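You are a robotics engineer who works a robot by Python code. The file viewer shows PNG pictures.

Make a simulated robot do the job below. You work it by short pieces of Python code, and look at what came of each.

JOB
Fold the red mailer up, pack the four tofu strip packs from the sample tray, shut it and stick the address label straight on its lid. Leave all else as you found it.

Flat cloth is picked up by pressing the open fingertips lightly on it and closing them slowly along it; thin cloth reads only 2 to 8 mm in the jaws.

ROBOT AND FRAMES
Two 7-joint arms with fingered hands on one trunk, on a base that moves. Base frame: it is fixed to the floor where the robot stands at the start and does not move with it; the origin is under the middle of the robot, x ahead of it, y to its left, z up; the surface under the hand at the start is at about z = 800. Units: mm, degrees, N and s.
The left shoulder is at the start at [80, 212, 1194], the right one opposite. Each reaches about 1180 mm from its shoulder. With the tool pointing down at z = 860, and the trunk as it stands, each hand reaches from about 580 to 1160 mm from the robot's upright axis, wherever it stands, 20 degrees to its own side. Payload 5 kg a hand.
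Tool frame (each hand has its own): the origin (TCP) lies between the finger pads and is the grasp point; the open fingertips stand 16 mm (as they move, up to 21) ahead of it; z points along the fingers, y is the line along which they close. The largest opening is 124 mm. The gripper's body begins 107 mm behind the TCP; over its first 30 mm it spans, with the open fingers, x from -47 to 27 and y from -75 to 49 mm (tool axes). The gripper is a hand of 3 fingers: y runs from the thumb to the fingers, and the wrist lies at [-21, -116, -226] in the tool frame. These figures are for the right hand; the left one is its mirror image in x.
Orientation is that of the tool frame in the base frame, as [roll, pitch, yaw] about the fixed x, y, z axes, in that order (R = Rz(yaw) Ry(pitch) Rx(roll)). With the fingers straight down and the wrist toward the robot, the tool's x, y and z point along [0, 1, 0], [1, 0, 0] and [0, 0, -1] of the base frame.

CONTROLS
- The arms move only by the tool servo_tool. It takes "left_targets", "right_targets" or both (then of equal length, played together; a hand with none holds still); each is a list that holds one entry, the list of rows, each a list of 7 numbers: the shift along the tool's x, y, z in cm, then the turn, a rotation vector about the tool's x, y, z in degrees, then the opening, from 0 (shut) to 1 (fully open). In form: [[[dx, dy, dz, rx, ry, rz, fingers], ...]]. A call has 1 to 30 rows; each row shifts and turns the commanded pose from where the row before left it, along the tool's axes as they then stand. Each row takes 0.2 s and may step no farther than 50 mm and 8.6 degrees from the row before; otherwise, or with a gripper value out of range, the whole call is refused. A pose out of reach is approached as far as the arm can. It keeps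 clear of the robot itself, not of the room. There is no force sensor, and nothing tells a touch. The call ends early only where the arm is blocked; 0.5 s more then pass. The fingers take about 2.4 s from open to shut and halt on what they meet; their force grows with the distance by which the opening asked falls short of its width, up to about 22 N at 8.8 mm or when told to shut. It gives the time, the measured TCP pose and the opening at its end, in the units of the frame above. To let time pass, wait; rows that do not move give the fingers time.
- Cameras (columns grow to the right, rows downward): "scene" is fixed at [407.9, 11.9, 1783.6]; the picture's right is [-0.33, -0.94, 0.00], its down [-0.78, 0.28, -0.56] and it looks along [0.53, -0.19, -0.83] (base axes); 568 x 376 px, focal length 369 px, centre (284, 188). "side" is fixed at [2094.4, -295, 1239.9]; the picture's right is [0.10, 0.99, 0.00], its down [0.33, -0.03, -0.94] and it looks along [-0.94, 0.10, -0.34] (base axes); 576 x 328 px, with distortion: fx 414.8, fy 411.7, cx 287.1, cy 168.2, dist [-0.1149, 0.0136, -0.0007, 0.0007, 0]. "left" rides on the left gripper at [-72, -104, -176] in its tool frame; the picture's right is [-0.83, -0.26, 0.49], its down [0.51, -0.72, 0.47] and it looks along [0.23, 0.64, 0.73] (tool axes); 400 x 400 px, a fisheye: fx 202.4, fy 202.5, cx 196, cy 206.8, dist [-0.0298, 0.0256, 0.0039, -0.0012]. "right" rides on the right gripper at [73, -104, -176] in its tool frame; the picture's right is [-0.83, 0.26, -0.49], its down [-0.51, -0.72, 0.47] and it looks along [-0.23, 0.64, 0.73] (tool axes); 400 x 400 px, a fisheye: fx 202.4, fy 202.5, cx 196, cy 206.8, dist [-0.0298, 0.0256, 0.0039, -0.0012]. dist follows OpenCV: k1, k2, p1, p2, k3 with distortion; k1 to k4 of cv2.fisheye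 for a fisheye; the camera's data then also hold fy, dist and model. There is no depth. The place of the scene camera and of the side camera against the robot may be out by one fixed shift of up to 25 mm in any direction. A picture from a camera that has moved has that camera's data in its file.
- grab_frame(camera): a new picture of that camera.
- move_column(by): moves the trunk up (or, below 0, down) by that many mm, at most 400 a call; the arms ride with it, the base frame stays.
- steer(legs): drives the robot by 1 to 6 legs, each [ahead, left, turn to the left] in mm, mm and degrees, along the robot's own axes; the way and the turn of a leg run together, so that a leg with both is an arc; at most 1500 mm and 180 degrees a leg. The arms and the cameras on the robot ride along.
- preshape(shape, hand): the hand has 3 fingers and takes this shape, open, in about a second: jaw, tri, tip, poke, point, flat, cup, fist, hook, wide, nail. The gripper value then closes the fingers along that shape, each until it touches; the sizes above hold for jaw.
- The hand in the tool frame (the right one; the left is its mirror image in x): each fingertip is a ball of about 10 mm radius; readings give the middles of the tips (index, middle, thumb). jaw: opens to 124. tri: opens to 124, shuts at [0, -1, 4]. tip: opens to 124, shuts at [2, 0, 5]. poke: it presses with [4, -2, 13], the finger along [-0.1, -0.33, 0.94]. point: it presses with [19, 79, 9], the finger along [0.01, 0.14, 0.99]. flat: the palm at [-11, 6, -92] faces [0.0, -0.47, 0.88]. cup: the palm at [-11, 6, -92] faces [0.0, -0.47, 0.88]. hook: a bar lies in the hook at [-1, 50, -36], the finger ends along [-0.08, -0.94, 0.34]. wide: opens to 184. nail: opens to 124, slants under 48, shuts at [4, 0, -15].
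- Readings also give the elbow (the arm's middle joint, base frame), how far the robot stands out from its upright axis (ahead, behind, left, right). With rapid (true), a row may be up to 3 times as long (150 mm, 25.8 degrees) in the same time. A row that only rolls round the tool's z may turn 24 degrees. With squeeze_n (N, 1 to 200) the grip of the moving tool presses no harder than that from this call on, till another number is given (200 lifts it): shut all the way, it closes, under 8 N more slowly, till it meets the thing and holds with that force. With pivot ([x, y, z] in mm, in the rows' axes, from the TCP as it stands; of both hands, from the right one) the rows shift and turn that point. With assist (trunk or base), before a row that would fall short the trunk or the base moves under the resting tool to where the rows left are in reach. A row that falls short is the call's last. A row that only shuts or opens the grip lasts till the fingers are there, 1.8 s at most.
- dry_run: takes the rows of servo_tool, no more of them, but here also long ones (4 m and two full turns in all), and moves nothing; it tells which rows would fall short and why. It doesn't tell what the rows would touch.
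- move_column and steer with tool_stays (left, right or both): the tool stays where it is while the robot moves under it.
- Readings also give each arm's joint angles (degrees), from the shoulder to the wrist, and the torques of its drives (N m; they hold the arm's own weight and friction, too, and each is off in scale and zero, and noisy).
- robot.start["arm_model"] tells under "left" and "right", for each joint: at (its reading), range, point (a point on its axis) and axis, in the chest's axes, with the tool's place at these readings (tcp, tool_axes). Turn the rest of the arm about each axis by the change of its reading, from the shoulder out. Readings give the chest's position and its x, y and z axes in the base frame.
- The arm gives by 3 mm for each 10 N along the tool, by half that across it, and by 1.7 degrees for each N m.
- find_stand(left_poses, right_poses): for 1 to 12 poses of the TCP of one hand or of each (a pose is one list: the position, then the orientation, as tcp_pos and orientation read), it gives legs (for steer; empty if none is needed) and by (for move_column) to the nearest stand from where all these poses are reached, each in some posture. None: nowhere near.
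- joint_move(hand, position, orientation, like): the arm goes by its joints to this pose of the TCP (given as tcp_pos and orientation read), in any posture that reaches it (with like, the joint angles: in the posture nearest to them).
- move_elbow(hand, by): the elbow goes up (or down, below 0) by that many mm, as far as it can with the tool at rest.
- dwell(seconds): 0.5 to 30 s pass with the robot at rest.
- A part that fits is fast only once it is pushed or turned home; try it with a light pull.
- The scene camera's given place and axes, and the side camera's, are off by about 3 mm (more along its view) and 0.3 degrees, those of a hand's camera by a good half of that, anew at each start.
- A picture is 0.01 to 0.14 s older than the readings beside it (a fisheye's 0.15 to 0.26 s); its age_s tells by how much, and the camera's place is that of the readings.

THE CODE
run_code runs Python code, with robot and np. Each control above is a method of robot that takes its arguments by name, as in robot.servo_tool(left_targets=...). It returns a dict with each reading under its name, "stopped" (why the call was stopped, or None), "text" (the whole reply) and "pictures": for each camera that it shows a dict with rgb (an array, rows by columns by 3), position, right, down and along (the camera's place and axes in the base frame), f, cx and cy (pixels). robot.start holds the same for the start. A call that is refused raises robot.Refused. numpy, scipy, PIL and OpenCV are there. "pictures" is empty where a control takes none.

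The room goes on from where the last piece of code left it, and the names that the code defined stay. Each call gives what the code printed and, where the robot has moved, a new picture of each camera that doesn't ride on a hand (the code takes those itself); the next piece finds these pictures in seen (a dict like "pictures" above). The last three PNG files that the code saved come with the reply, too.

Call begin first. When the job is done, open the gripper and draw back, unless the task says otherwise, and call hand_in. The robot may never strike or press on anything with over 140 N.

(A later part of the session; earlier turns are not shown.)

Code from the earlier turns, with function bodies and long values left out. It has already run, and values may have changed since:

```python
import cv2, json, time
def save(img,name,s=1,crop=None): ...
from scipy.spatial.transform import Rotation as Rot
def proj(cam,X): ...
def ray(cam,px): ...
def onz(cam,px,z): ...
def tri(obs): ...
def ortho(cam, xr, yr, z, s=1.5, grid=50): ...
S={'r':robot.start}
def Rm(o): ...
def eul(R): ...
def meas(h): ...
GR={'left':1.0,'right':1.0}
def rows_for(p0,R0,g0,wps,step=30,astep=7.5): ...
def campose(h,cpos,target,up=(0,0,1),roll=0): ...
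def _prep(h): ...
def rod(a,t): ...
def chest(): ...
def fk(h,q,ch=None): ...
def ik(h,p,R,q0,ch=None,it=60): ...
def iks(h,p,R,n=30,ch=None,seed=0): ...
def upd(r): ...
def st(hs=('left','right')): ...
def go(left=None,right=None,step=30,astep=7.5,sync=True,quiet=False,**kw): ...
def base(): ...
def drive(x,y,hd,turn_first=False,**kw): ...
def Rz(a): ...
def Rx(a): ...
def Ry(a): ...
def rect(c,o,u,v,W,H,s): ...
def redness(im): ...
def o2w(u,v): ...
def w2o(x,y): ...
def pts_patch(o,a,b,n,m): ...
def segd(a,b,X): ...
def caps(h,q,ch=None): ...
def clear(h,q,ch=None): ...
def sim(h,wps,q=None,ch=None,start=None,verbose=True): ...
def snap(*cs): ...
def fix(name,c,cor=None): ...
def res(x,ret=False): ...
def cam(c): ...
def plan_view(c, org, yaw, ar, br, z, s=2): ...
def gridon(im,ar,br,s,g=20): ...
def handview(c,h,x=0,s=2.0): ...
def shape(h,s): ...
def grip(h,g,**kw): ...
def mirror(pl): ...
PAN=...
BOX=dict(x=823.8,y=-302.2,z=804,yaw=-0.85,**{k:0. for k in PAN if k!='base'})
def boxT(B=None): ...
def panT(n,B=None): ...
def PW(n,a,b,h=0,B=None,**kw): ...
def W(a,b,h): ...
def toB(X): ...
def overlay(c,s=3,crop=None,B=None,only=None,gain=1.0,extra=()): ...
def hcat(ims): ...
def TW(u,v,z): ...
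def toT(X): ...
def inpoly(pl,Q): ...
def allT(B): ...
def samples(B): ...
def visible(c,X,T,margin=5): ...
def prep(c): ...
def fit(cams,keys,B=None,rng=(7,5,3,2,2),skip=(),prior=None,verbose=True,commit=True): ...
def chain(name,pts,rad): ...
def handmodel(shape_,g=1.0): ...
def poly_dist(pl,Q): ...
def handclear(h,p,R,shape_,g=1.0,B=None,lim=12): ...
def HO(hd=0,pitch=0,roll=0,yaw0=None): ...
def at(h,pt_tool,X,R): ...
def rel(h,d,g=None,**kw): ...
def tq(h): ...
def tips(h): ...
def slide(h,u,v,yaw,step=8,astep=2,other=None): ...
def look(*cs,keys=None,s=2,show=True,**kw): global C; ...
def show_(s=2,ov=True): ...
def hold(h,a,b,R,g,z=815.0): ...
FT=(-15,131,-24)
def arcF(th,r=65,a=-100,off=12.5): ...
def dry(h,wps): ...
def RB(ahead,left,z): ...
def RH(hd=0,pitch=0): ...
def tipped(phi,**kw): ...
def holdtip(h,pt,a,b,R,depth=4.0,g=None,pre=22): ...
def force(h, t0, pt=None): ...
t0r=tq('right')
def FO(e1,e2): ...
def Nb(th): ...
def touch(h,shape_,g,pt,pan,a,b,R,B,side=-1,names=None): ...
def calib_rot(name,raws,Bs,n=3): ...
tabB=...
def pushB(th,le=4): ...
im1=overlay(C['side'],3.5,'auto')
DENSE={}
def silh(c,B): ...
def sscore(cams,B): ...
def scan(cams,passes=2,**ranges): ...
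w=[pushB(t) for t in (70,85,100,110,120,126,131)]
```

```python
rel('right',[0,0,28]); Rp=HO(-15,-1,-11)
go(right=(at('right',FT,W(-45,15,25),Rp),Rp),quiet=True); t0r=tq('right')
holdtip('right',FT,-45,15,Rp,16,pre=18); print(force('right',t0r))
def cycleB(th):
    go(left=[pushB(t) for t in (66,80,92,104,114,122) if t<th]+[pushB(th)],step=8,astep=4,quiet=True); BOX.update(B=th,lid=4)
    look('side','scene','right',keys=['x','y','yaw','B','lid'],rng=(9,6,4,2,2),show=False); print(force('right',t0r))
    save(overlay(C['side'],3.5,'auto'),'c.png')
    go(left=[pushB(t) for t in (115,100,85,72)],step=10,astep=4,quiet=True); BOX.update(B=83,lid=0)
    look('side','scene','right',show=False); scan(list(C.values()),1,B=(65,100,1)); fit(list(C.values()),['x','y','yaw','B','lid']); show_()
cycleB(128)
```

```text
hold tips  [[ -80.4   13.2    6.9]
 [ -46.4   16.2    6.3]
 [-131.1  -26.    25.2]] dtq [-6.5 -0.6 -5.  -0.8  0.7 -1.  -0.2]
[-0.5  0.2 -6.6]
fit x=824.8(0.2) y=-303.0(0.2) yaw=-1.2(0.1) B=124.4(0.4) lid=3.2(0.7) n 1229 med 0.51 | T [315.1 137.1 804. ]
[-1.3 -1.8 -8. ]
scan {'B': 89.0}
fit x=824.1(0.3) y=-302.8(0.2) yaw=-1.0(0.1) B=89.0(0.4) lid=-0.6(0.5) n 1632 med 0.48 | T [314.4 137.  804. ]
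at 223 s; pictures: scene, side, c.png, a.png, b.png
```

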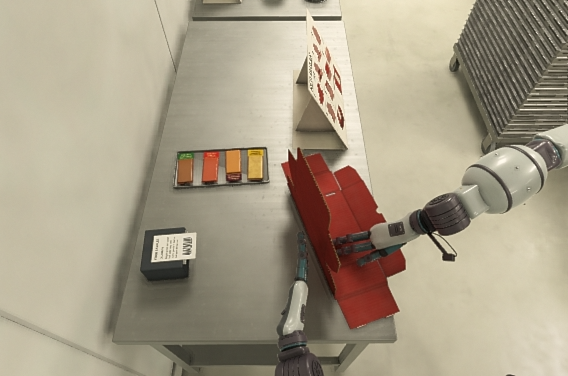

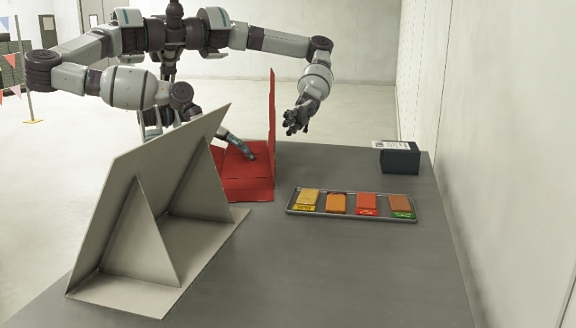

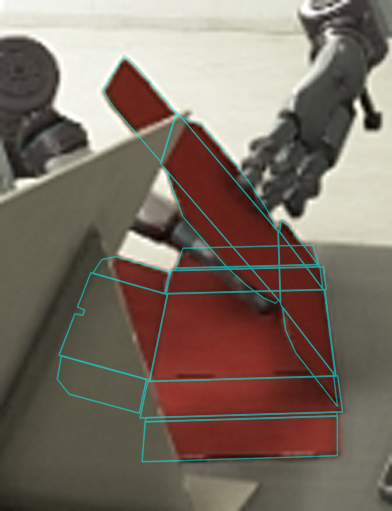

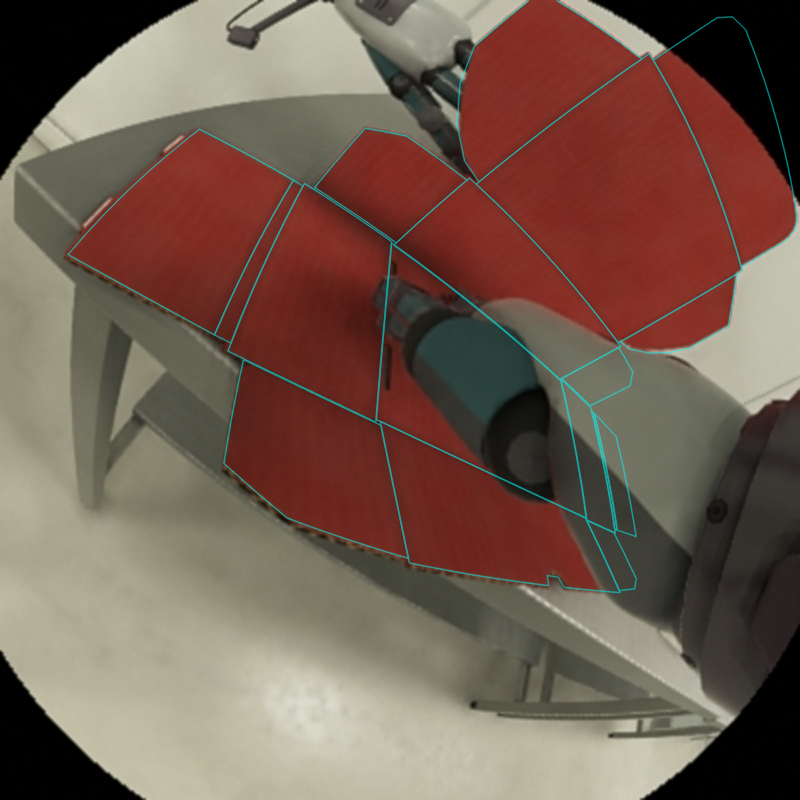

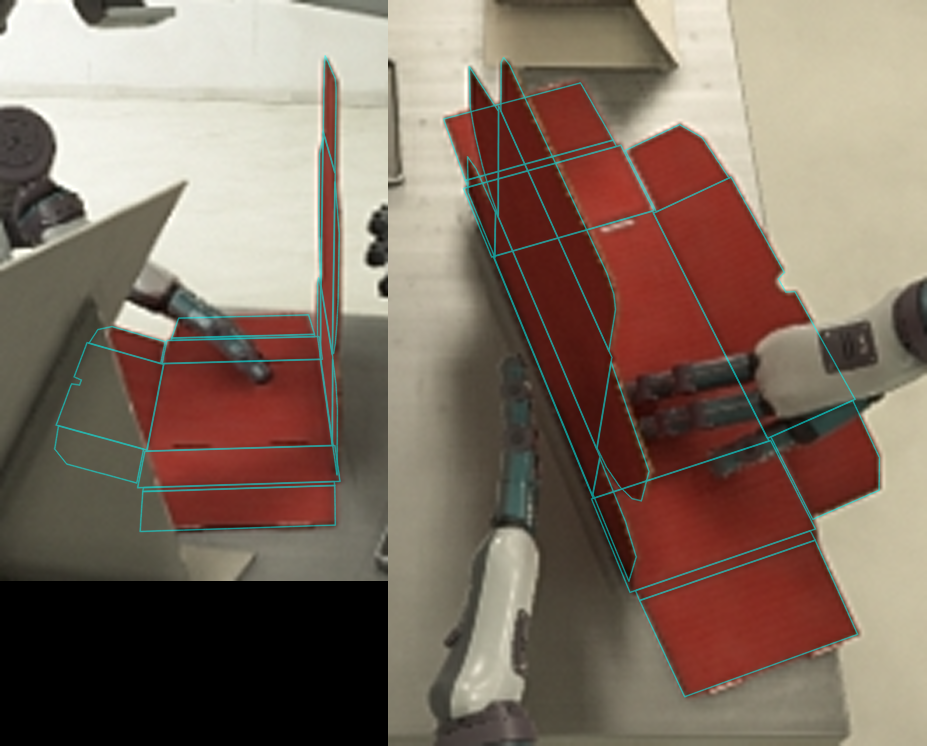

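```python
for hd,b,ro,g in [(-85,8,0,0.8),(-80,12,0,0.8),(-90,14,6,0.8),(-85,14,4,0.8),(-80,16,0,0.6)]:
    R=HO(hd,0.5,ro); print(hd,b,ro,handclear('left',W(-20,b,13),R,'jaw',g,B=dict(BOX,F=128),lim=25))
def pushF(th,r=62):
    a=np.interp(th,[20,50],[-60,-15]); B=dict(BOX,F=th); R=HO(np.interp(th,[20,60],[-25,-25]),np.interp(th,[18,60,90,130],[33,20,10,-5]))
    return touch('right','flat',1,FT,'F',a,-77-r,R,B),R
for th in (20,30,45,60,80,100,115,128): print(th,handclear('right',*pushF(th),'flat',B=dict(BOX,F=th),lim=20))
```

```text
-85 8 0 {'base': (-1.5, 'midT'), 'F': (13.2, 'thumb'), 'lid': (8.4, 'wrist'), 'tuck': (10.3, 'wristT'), 'dL': (6.1, 'wrist'), 'TABLE': (1.2, 'midT')}
-80 12 0 {'base': (-1.5, 'midT'), 'F': (12.6, 'thumb'), 'lid': (14.2, 'wrist'), 'tuck': (16.0, 'wrist'), 'dL': (11.9, 'wrist'), 'TABLE': (1.2, 'midT')}
-90 14 6 {'base': (-1.7, 'indexT'), 'F': (17.0, 'index'), 'lid': (14.6, 'wrist'), 'tuck': (16.2, 'wristT'), 'dL': (13.0, 'wrist'), 'TABLE': (1.0, 'indexT')}
-85 14 4 {'base': (-1.4, 'indexT'), 'F': (15.5, 'thumb'), 'lid': (16.7, 'wrist'), 'tuck': (18.3, 'wrist'), 'dL': (15.1, 'wrist'), 'TABLE': (1.3, 'indexT')}
-80 16 0 {'base': (-1.6, 'midT'), 'F': (17.0, 'thumb'), 'B': (22.3, 'mid'), 'lid': (10.4, 'wrist'), 'tuck': (12.3, 'wrist'), 'dL': (8.1, 'wrist'), 'TABLE': (1.1, 'midT')}
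20 {'F': (-0.0, 'midT'), 'eFL': (11.5, 'index'), 'TABLE': (8.7, 'midT')}
30 {'F': (-0.0, 'midT'), 'TABLE': (13.8, 'midT')}
45 {'F': (-0.0, 'indexT')}
60 {'F': (-0.0, 'indexT')}
80 {'F': (0.0, 'indexT')}
100 {'F': (0.0, 'midT')}
115 {'F': (0.0, 'midT')}
128 {'F': (-0.0, 'midT')}
at 223 s; pictures: none, as the robot has not moved
```

```python
def pathclear(h,wps,shape_=None,g=None,B=None,lim=15,start=None):
    shape_=shape_ or S['r'][h+'_shape']; p,R=meas(h) if start is None else start; g0=GR[h] if g is None else g; worst={}
    if isinstance(wps,tuple): wps=[wps]
    for k,w in enumerate(wps):
        p1=p if w[0] is None else np.array(w[0],float); R1=R if w[1] is None else w[1]; g1=w[2] if len(w)>2 and w[2] is not None else g0
        rv=Rot.from_matrix(R.T@R1).as_rotvec(); n=max(1,int(max(np.linalg.norm(p1-p)/12,np.degrees(np.linalg.norm(rv))/4)))
        for i in range(1,n+1):
            for kk,v in handclear(h,p+(p1-p)*i/n,R@Rot.from_rotvec(rv*i/n).as_matrix(),shape_,g0+(g1-g0)*i/n,B,lim).items():
                if kk not in worst or v[0]<worst[kk][0]: worst[kk]=(v[0],v[1],k)
        p,R,g0=p1,R1,g1
    return worst
def check(h,wps,**kw):
    e,w,qs=sim(h,wps,verbose=False)
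    print(h,'box:',pathclear(h,wps,**kw),'| room:',{k:v for k,v in w.items() if v[0]<100 and k!='table' or v[0]<20},'ik %.3f'%e,'|',dry(h,wps))
def dB(a,b,h): return Rz(BOX['yaw'])@np.array([a,b,h],float)
Rl=HO(-85,0.5,4)
p,R=meas('left')
wl=[(p+dB(-190,10,20),R),(W(-370,120,130),HO(-95,10)),(W(-360,-10,130),Rl)]
check('left',wl)
p,R=meas('right'); pf,Rf=pushF(16,62)
wr=[(p+[0,0,45],R),(p+dB(-20,-230,60),R),(pf+dB(-20,-70,0),Rf)]
check('right',wr)
```

```text
left box: {} | room: {} ik 0.229 | left hand would fall short: row 5 (row 5: joint 4 at its end (1 is at the shoulder); short by 123.0 mm and 14.0 degrees; the last pose is in reach with the trunk moved by 150.0 mm; with assist the robot looks for a place from which the rows are in reach)
right box: {'base': (11.6, 'indexT', 0), 'TABLE': (14.3, 'indexT', 0)} | room: {} ik 0.001 | every row is in reach
at 223 s; pictures: scene, side
```

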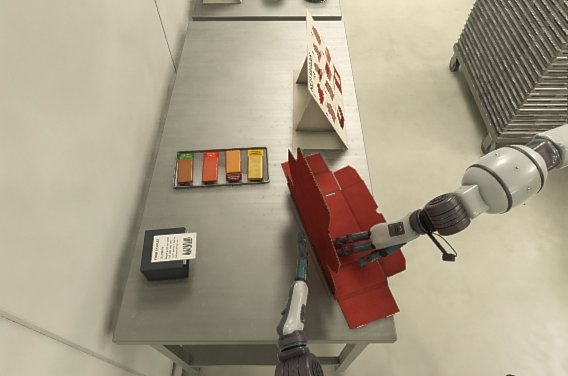

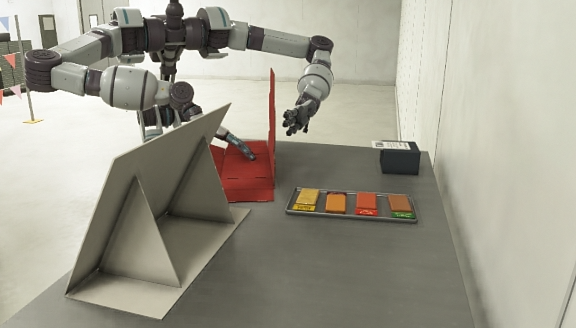

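```python
go(right=wr[:1],step=15,quiet=True); go(right=wr[1:],quiet=True)
p,R=meas('left')
wl=[(p+dB(-60,40,20),R),(W(-230,220,120),HO(-90,0))]
check('left',wl); go(left=wl); shape('left','jaw'); grip('left',0.1)
wl=[(W(-268,150,90),HO(-90,0),0.1),(W(-268,0,90),HO(-90,0),0.1),(W(-120,-10,80),Rl,0.5),(W(-25,0,50),Rl,0.8)]
check('left',wl)
```

```text
left box: {} | room: {} ik 0.000 | every row is in reach
left at [596.3 -77.9 925. ] err [-1.7  0.9  1. ] ang 0.4 w 119.0 q [ 134.   73. -112.  117.   74.  -45.   25.]
left box: {} | room: {} ik 0.000 | every row is in reach
at 235 s; pictures: scene, side
```

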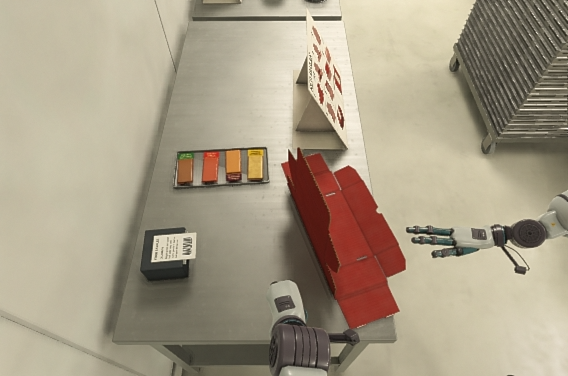

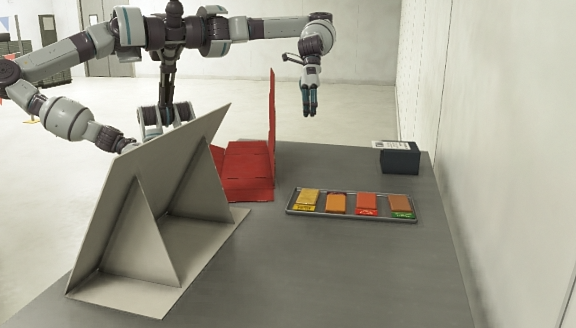

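```python
def armclear(h,q=None,B=None,lim=60):
    q=S['r'][h+'_joint angles'] if q is None else q; T=allT(BOX if B is None else B); out={}
    for n_,a,b,r in caps(h,np.array(q,float))[:4]:
        X=np.array([a+(b-a)*t for t in np.linspace(0,1,10)])
        for n in PAN:
            Rr,t=T[n]; Q=(X-t)@Rr; d=(np.hypot(poly_dist(PAN[n][2],Q[:,:2]),Q[:,2])-r).min()
            if d<lim and (n not in out or d<out[n][0]): out[n]=(int(d),n_)
    return out
def check(h,wps,**kw):
    e,w,qs=sim(h,wps,verbose=False); ac={}
    for i,q in enumerate(qs):
        for k,v in armclear(h,q,kw.get('B'),40).items():
            if k not in ac or v[0]<ac[k][0]: ac[k]=v+(i,)
    print(h,'box:',pathclear(h,wps,**kw),'| arm:',ac,'| room:',{k:v for k,v in w.items() if v[0]<100 and k!='table' or v[0]<20},'ik %.3f'%e,'|',dry(h,wps))
go(left=wl[:2]); print(toB(S['r']['left_elbow']))
check('left',wl[2:]+[(W(-20,12,13),Rl,0.8)])
```

```text
left at [ 559.5 -298.8  893. ] err [ 3.4 -0.7 -1. ] ang 0.2 w 11.5 q [ 129.   61. -110.  139.   48.  -59.   66.]
[-669.5  345.7  408.8]
left box: {'base': (-1.4, 'indexT', 2), 'TABLE': (1.3, 'indexT', 2)} | arm: {'tuck': (22, 'wrist', 2), 'dL': (12, 'wrist', 2), 'lid': (21, 'wrist', 2)} | room: {} ik 0.000 | every row is in reach
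at 237 s; pictures: scene, side
```

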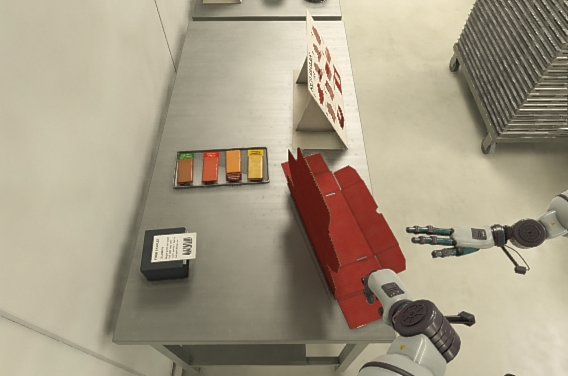

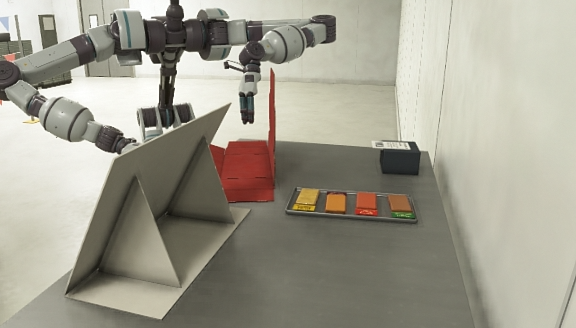

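```python
Rl=HO(-82,0.5,7)
print(handclear('left',W(-25,14,13),Rl,'jaw',0.8,B=dict(BOX,F=127),lim=30))
go(left=[(W(-120,-10,80),Rl,0.5),(W(-25,0,50),Rl,0.8)]); print(armclear('left'))
hold('left',-25,14,Rl,0.8,z=811.5); print(armclear('left'))
look('left','right','scene','side',keys=['x','y','yaw','B','lid','F'])
```

```text
{'base': (-1.8, 'indexT'), 'F': (10.7, 'thumb'), 'B': (28.4, 'midT'), 'sL': (26.0, 'thumbT'), 'TABLE': (0.9, 'indexT')}
left at [ 798.2 -301.5  853.4] err [-0.9  0.9 -0.6] ang 0.5 w 58.1 q [ 124.   34. -108.  106.   49.  -61.   68.]
{'tuck': (44, 'wrist'), 'dL': (52, 'fore2'), 'lid': (57, 'wrist')}
hold [-24.3  13.5  14.5] tips z [814.  816.  815.3] dtq [-7.7 -1.3 -6.  -0.3  1.1  0.1 -0.1]
{'lid': (33, 'wrist'), 'tuck': (33, 'wrist'), 'dL': (21, 'fore2')}
fit x=826.4(0.3) y=-303.9(0.1) yaw=-0.9(0.1) B=88.2(0.3) lid=0.4(0.5) F=18.4(0.5) n 1726 med 0.50 | T [316.9 136.8 804. ]
at 243 s; pictures: scene, side, a.png, b.png
```

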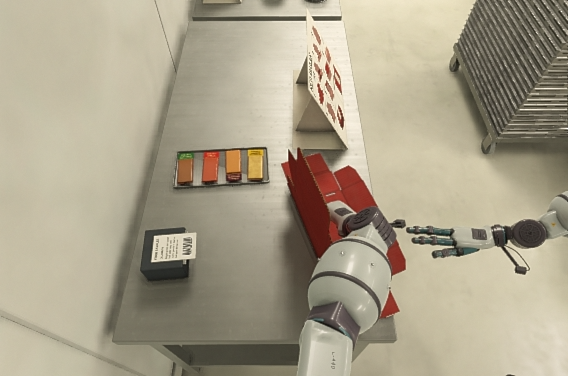

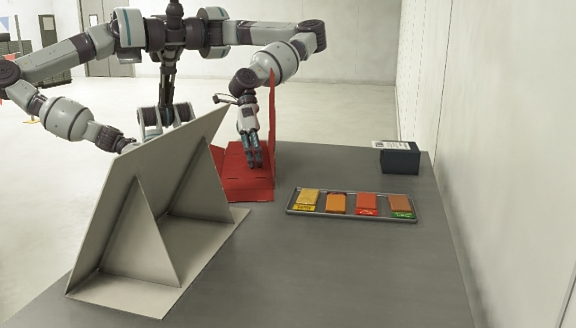

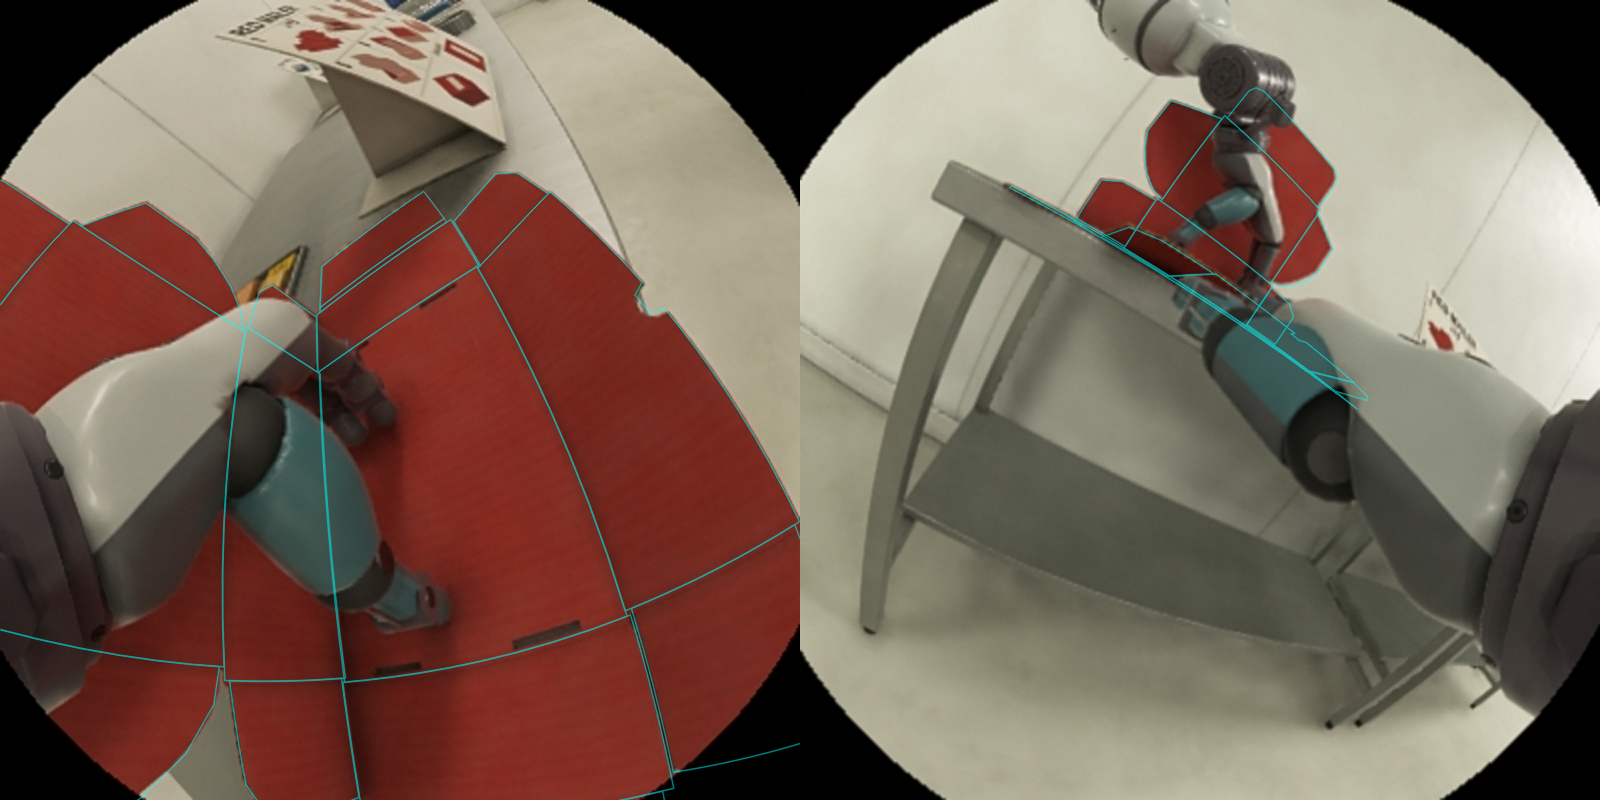

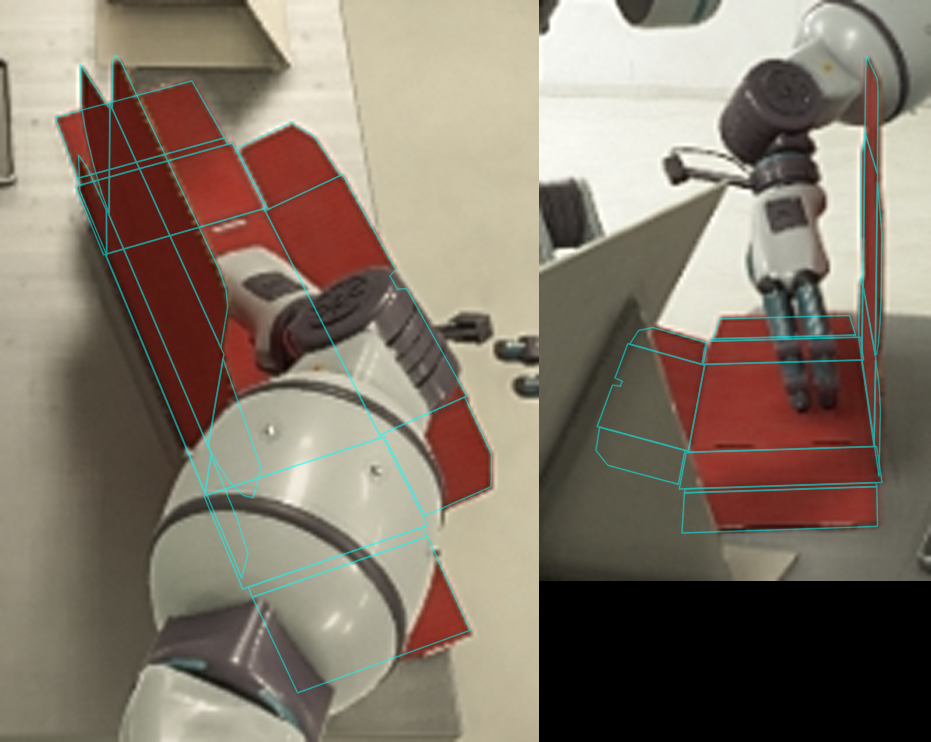

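```python
t0l=tq('left'); rel('left',[0,0,-1.5])
pf,Rf=pushF(15,64)
w=[(pf+dB(-8,-25,0),Rf),(pf,Rf)]; print(pathclear('right',w))
go(right=w,step=10); t0r=tq('right')
w=[pushF(t) for t in (22,30,38,46,55,65,75)]; print(dry('right',w))
go(right=w,step=6,astep=3); BOX['F']=72
look('left','right','scene','side',keys=['x','y','z','yaw','rx','B','F'],rng=(9,6,4,2,2),commit=False); print(force('right',t0r),force('left',t0l),tips('left')[:,2])
```

```text
{'F': (3.8, 'midT', 1), 'eFL': (14.4, 'index', 1), 'TABLE': (8.3, 'midT', 1)}
right at [ 708.4 -524.3  718. ] err [-0.2  1.2  1. ] ang 0.2 w 119.1 q [ 73.  66. -86. 121. -40. -20. 100.]
every row is in reach
right at [ 743.4 -513.9  800.7] err [-0.4 -2.9 -2.3] ang 0.3 w 119.1 q [ 121.   62. -120.  124.   20.  -27.   66.]
fit x=823.7(0.3) y=-302.7(0.2) z=805.4(0.2) yaw=-0.5(0.1) rx=-1.0(0.2) B=89.0(0.2) F=76.3(0.3) n 1799 med 0.52 | T [314.  137.1 805.4]
[ 14.   43.8 -14.8] [-0.3 -0.4 -3.7] [813.4 815.8 814.9]
at 250 s; pictures: scene, side, a.png, b.png
```

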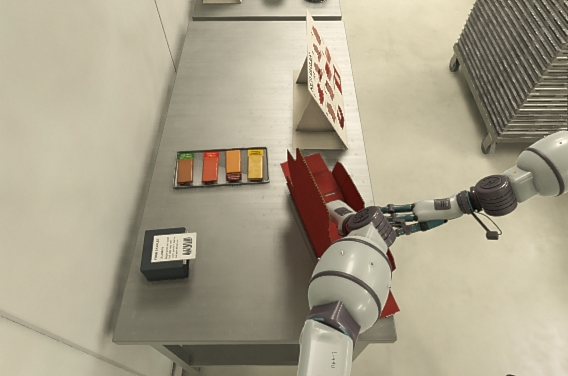

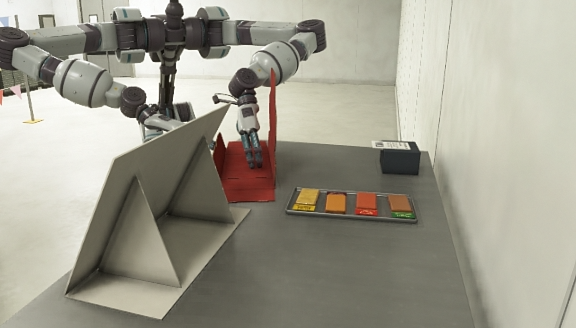

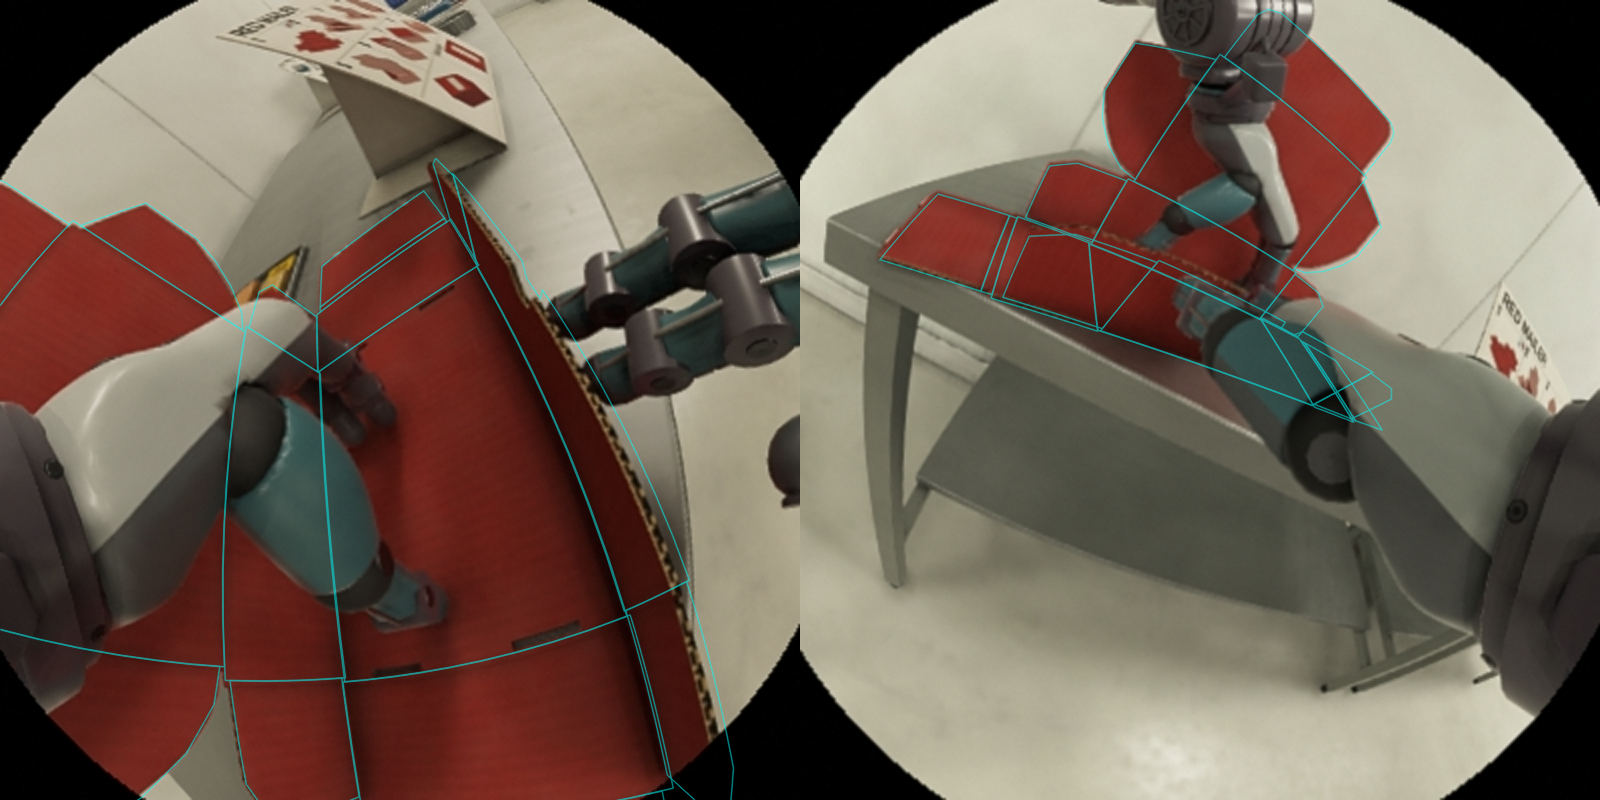

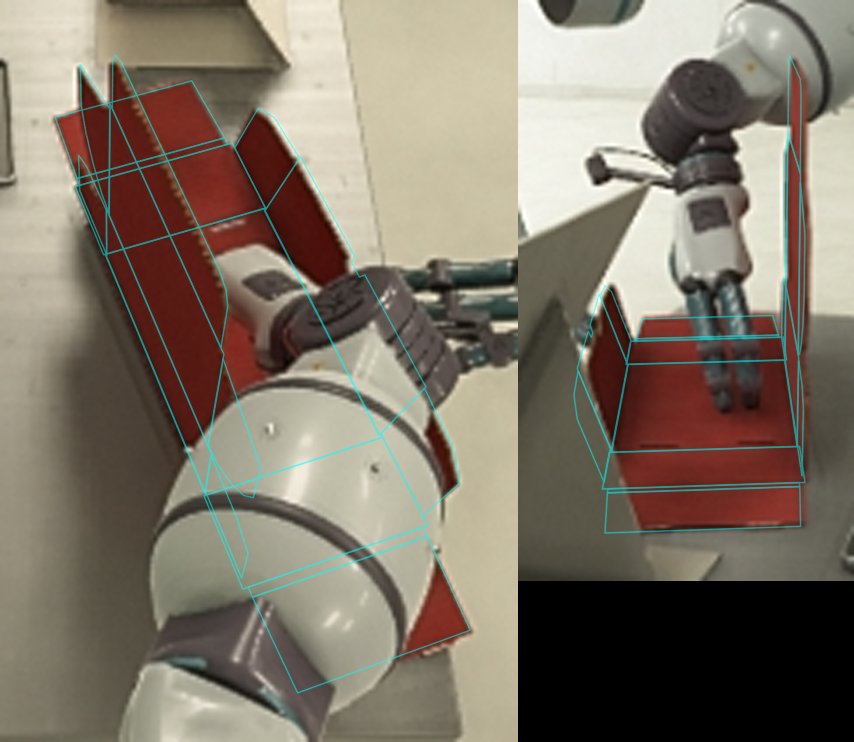

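```python
BOX.update(x=824.3,y=-303.0,yaw=-0.8)
def cycleF(th):
    ok=go(right=[pushF(t) for t in (76,85,95,104,112,118) if t<th]+[pushF(th)],step=6,astep=3,quiet=True); BOX['F']=th
    look('left','right','scene','side',keys=['F'],rng=(9,6,4,2,2),show=False); save(overlay(C['left'],2),'c.png')
    go(right=[pushF(t) for t in (110,95,80,66)],step=8,astep=4,quiet=True); BOX['F']=85
    look('left','right','scene','side',show=False); scan(list(C.values()),1,F=(65,100,1)); fit(list(C.values()),['x','y','yaw','B','F']); show_()
cycleF(121)
```

```text
fit F=120.9(0.2) n 1804 med 0.50 | T [314.6 137.  804. ]
scan {'F': 82.0}
fit x=825.1(0.3) y=-302.2(0.2) yaw=-0.7(0.1) B=87.9(0.1) F=82.6(0.3) n 1812 med 0.51 | T [315.1 138.  804. ]
at 258 s; pictures: scene, side, c.png, a.png, b.png
```

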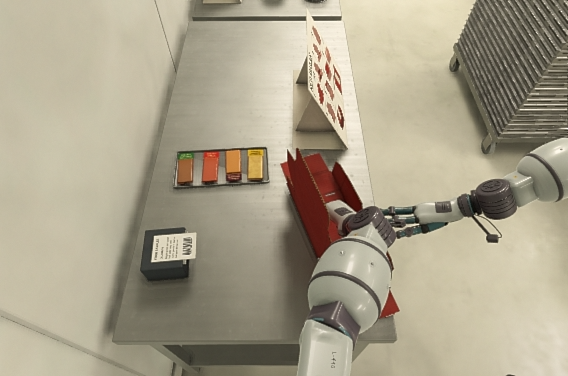

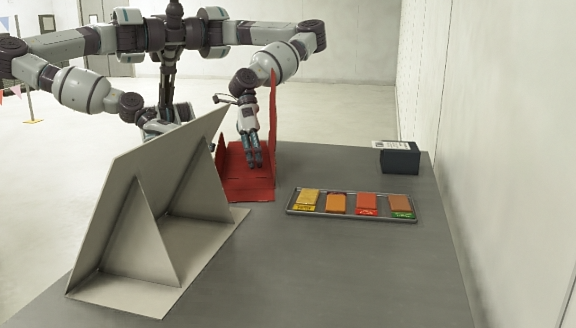

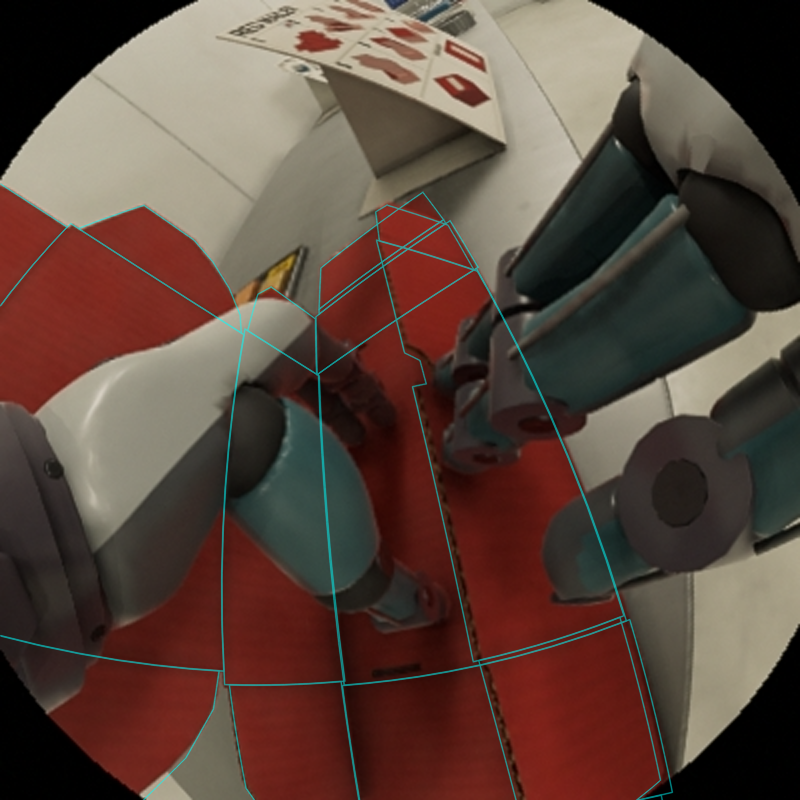

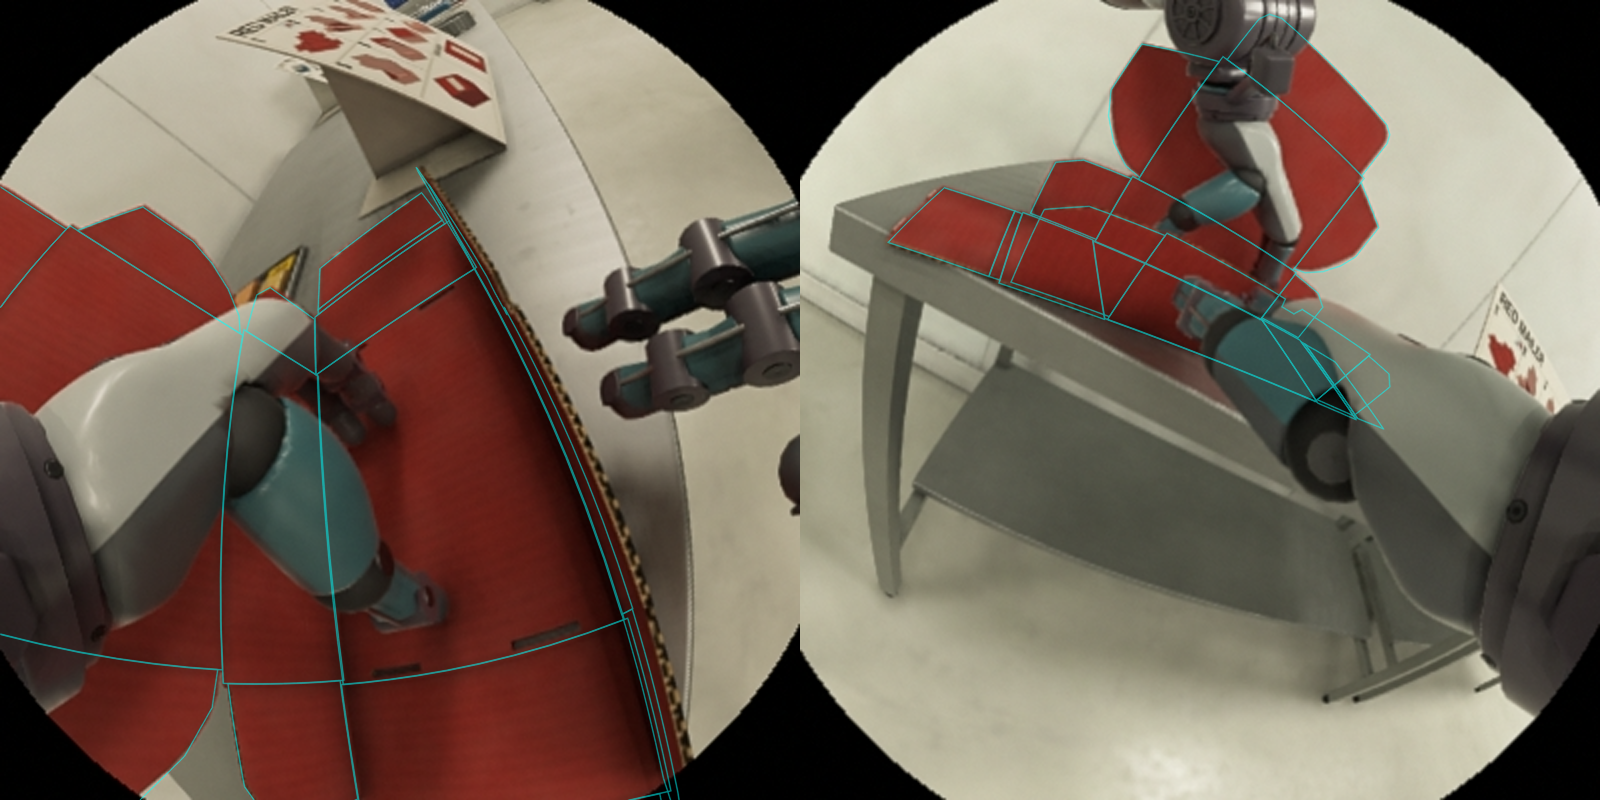

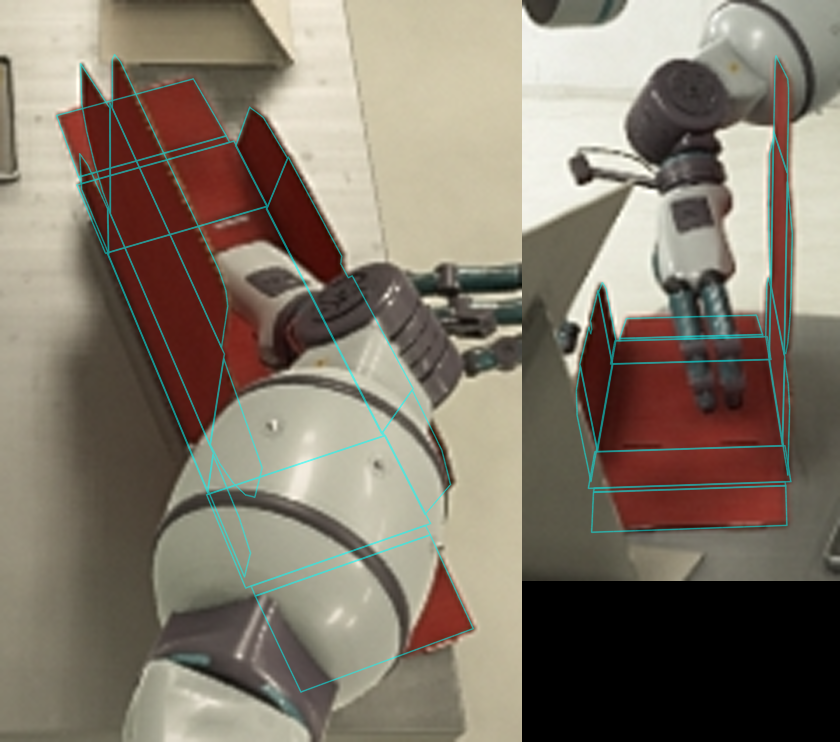

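```python
cycleF(125)
```

```text
fit F=124.4(0.3) n 1745 med 0.62 | T [315.1 138.  804. ]
scan {'F': 93.0}
fit x=826.2(0.3) y=-301.3(0.1) yaw=-0.8(0.1) B=86.4(0.1) F=90.1(0.2) n 1783 med 0.50 | T [315.9 139.2 804. ]
at 266 s; pictures: scene, side, c.png, a.png, b.png
```

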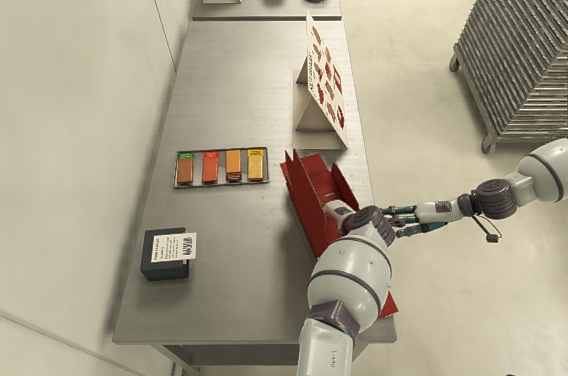

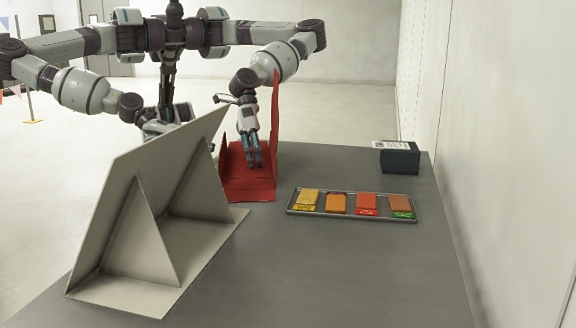

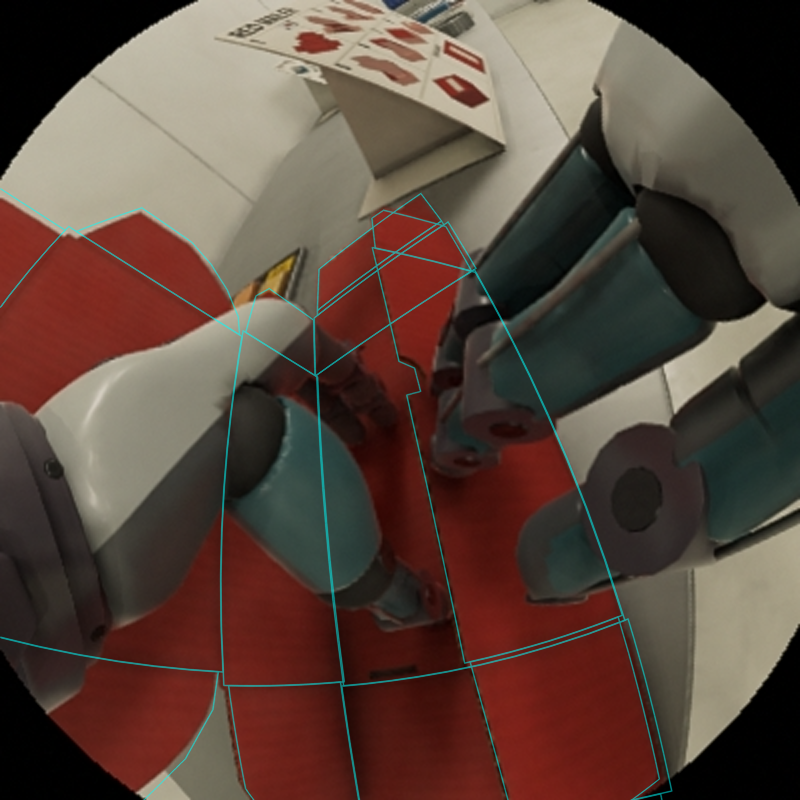

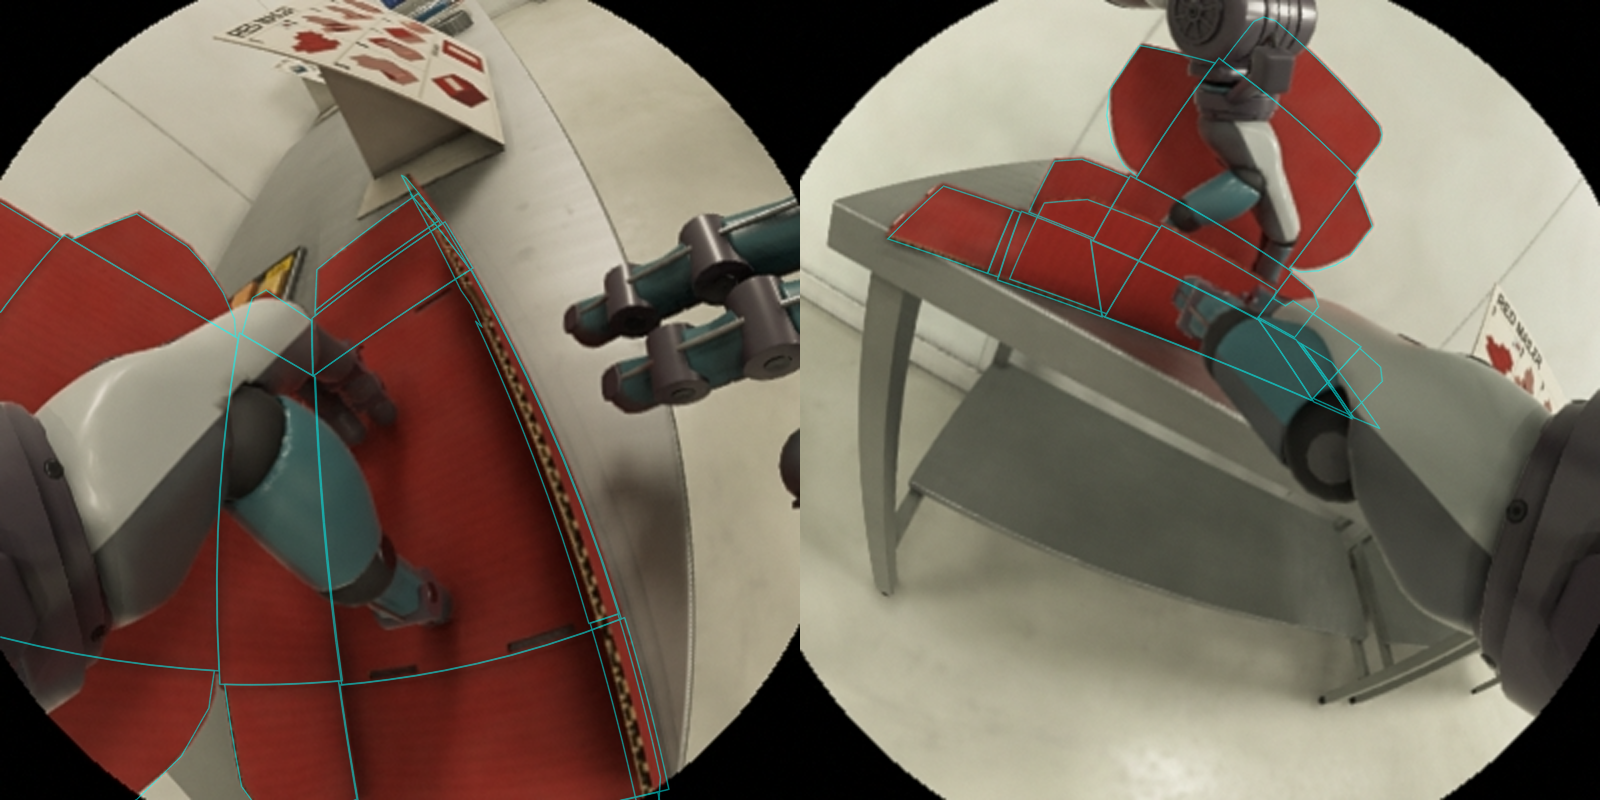

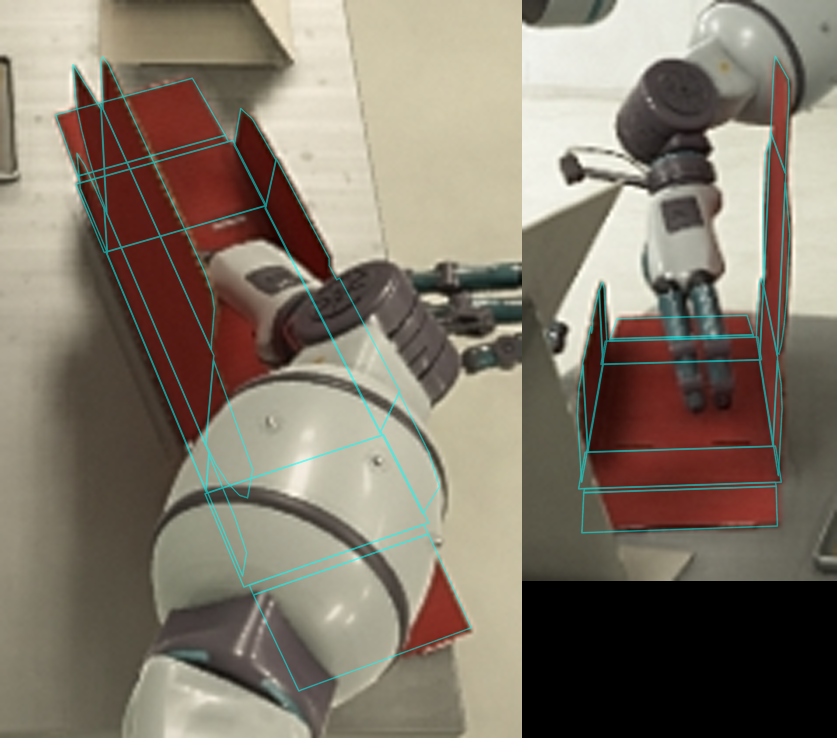

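```python
for i in range(2):
    upd(robot.dwell(seconds=15))
    look('left','right','scene','side',keys=['x','y','yaw','B','lid','F'],show=False)
print(armclear('left'))
```

```text
fit x=825.8(0.3) y=-300.4(0.2) yaw=-0.8(0.1) B=86.4(0.3) lid=0.8(0.5) F=90.2(0.2) n 1802 med 0.49 | T [315.2 139.9 804. ]
fit x=825.5(0.3) y=-300.7(0.2) yaw=-0.8(0.1) B=86.3(0.4) lid=0.8(0.5) F=90.2(0.2) n 1778 med 0.48 | T [315.  139.5 804. ]
{'lid': (41, 'wrist'), 'tuck': (42, 'wrist'), 'dL': (24, 'fore2')}
at 297 s; pictures: scene, side
```

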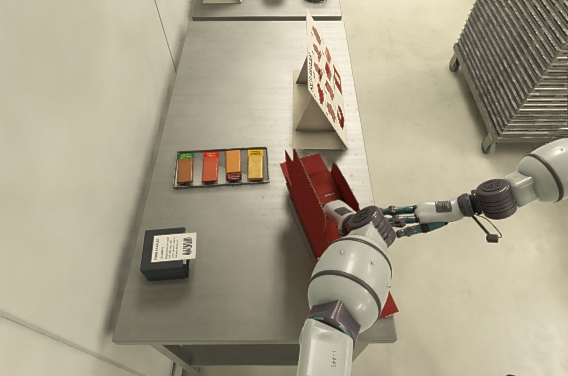

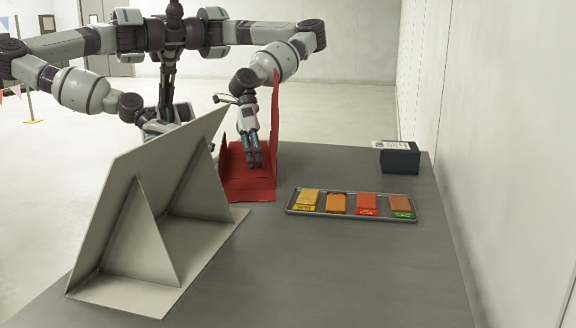

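```python
p,R=meas('right'); wr=[(p+dB(-10,-60,60),R),(RB(700,-330,1020),RH())]
check('right',wr); go(right=wr)
p,R=meas('left'); wl=[(p+dB(0,-8,40),R,0.8),(p+dB(-30,-30,130),R,0.6),(W(-200,-110,200),HO(-60,0),0.6)]
check('left',wl); rel('left',[0,0,15]); go(left=wl,step=20); print(armclear('left',lim=150)); st()
```

```text
right box: {} | arm: {} | room: {} ik 0.001 | every row is in reach
right at [ 875.7 -666.5 1019.2] err [ 1.7 -0.7 -0.8] ang 0.5 w 119.1 q [ 145.   71. -113.  119.   68.  -63.   55.]
left box: {'base': (13.8, 'indexT', 0)} | arm: {} | room: {} ik 0.000 | every row is in reach
left at [ 624.  -407.2 1003.9] err [-0.   0.8 -0.1] ang 0.1 w 75.3 q [134.  35. -99. 134.  62. -91. 105.]
{}
left [ 624.  -407.2 1003.9] [-179.9    0.   119.2] w 75.3 jaw q [134.3  34.7 -98.7 134.1  62.  -90.9 105.3] el [ 356.   -34.  1288.2]
right [ 877.3 -665.6 1016.9] [-179.7   -0.3  114.1] w 119.1 flat q [ 147.1   70.5 -114.7  119.3   68.9  -62.4   54.9] el [  605.  -1136.4  1267.8]
at 305 s; pictures: scene, side
```

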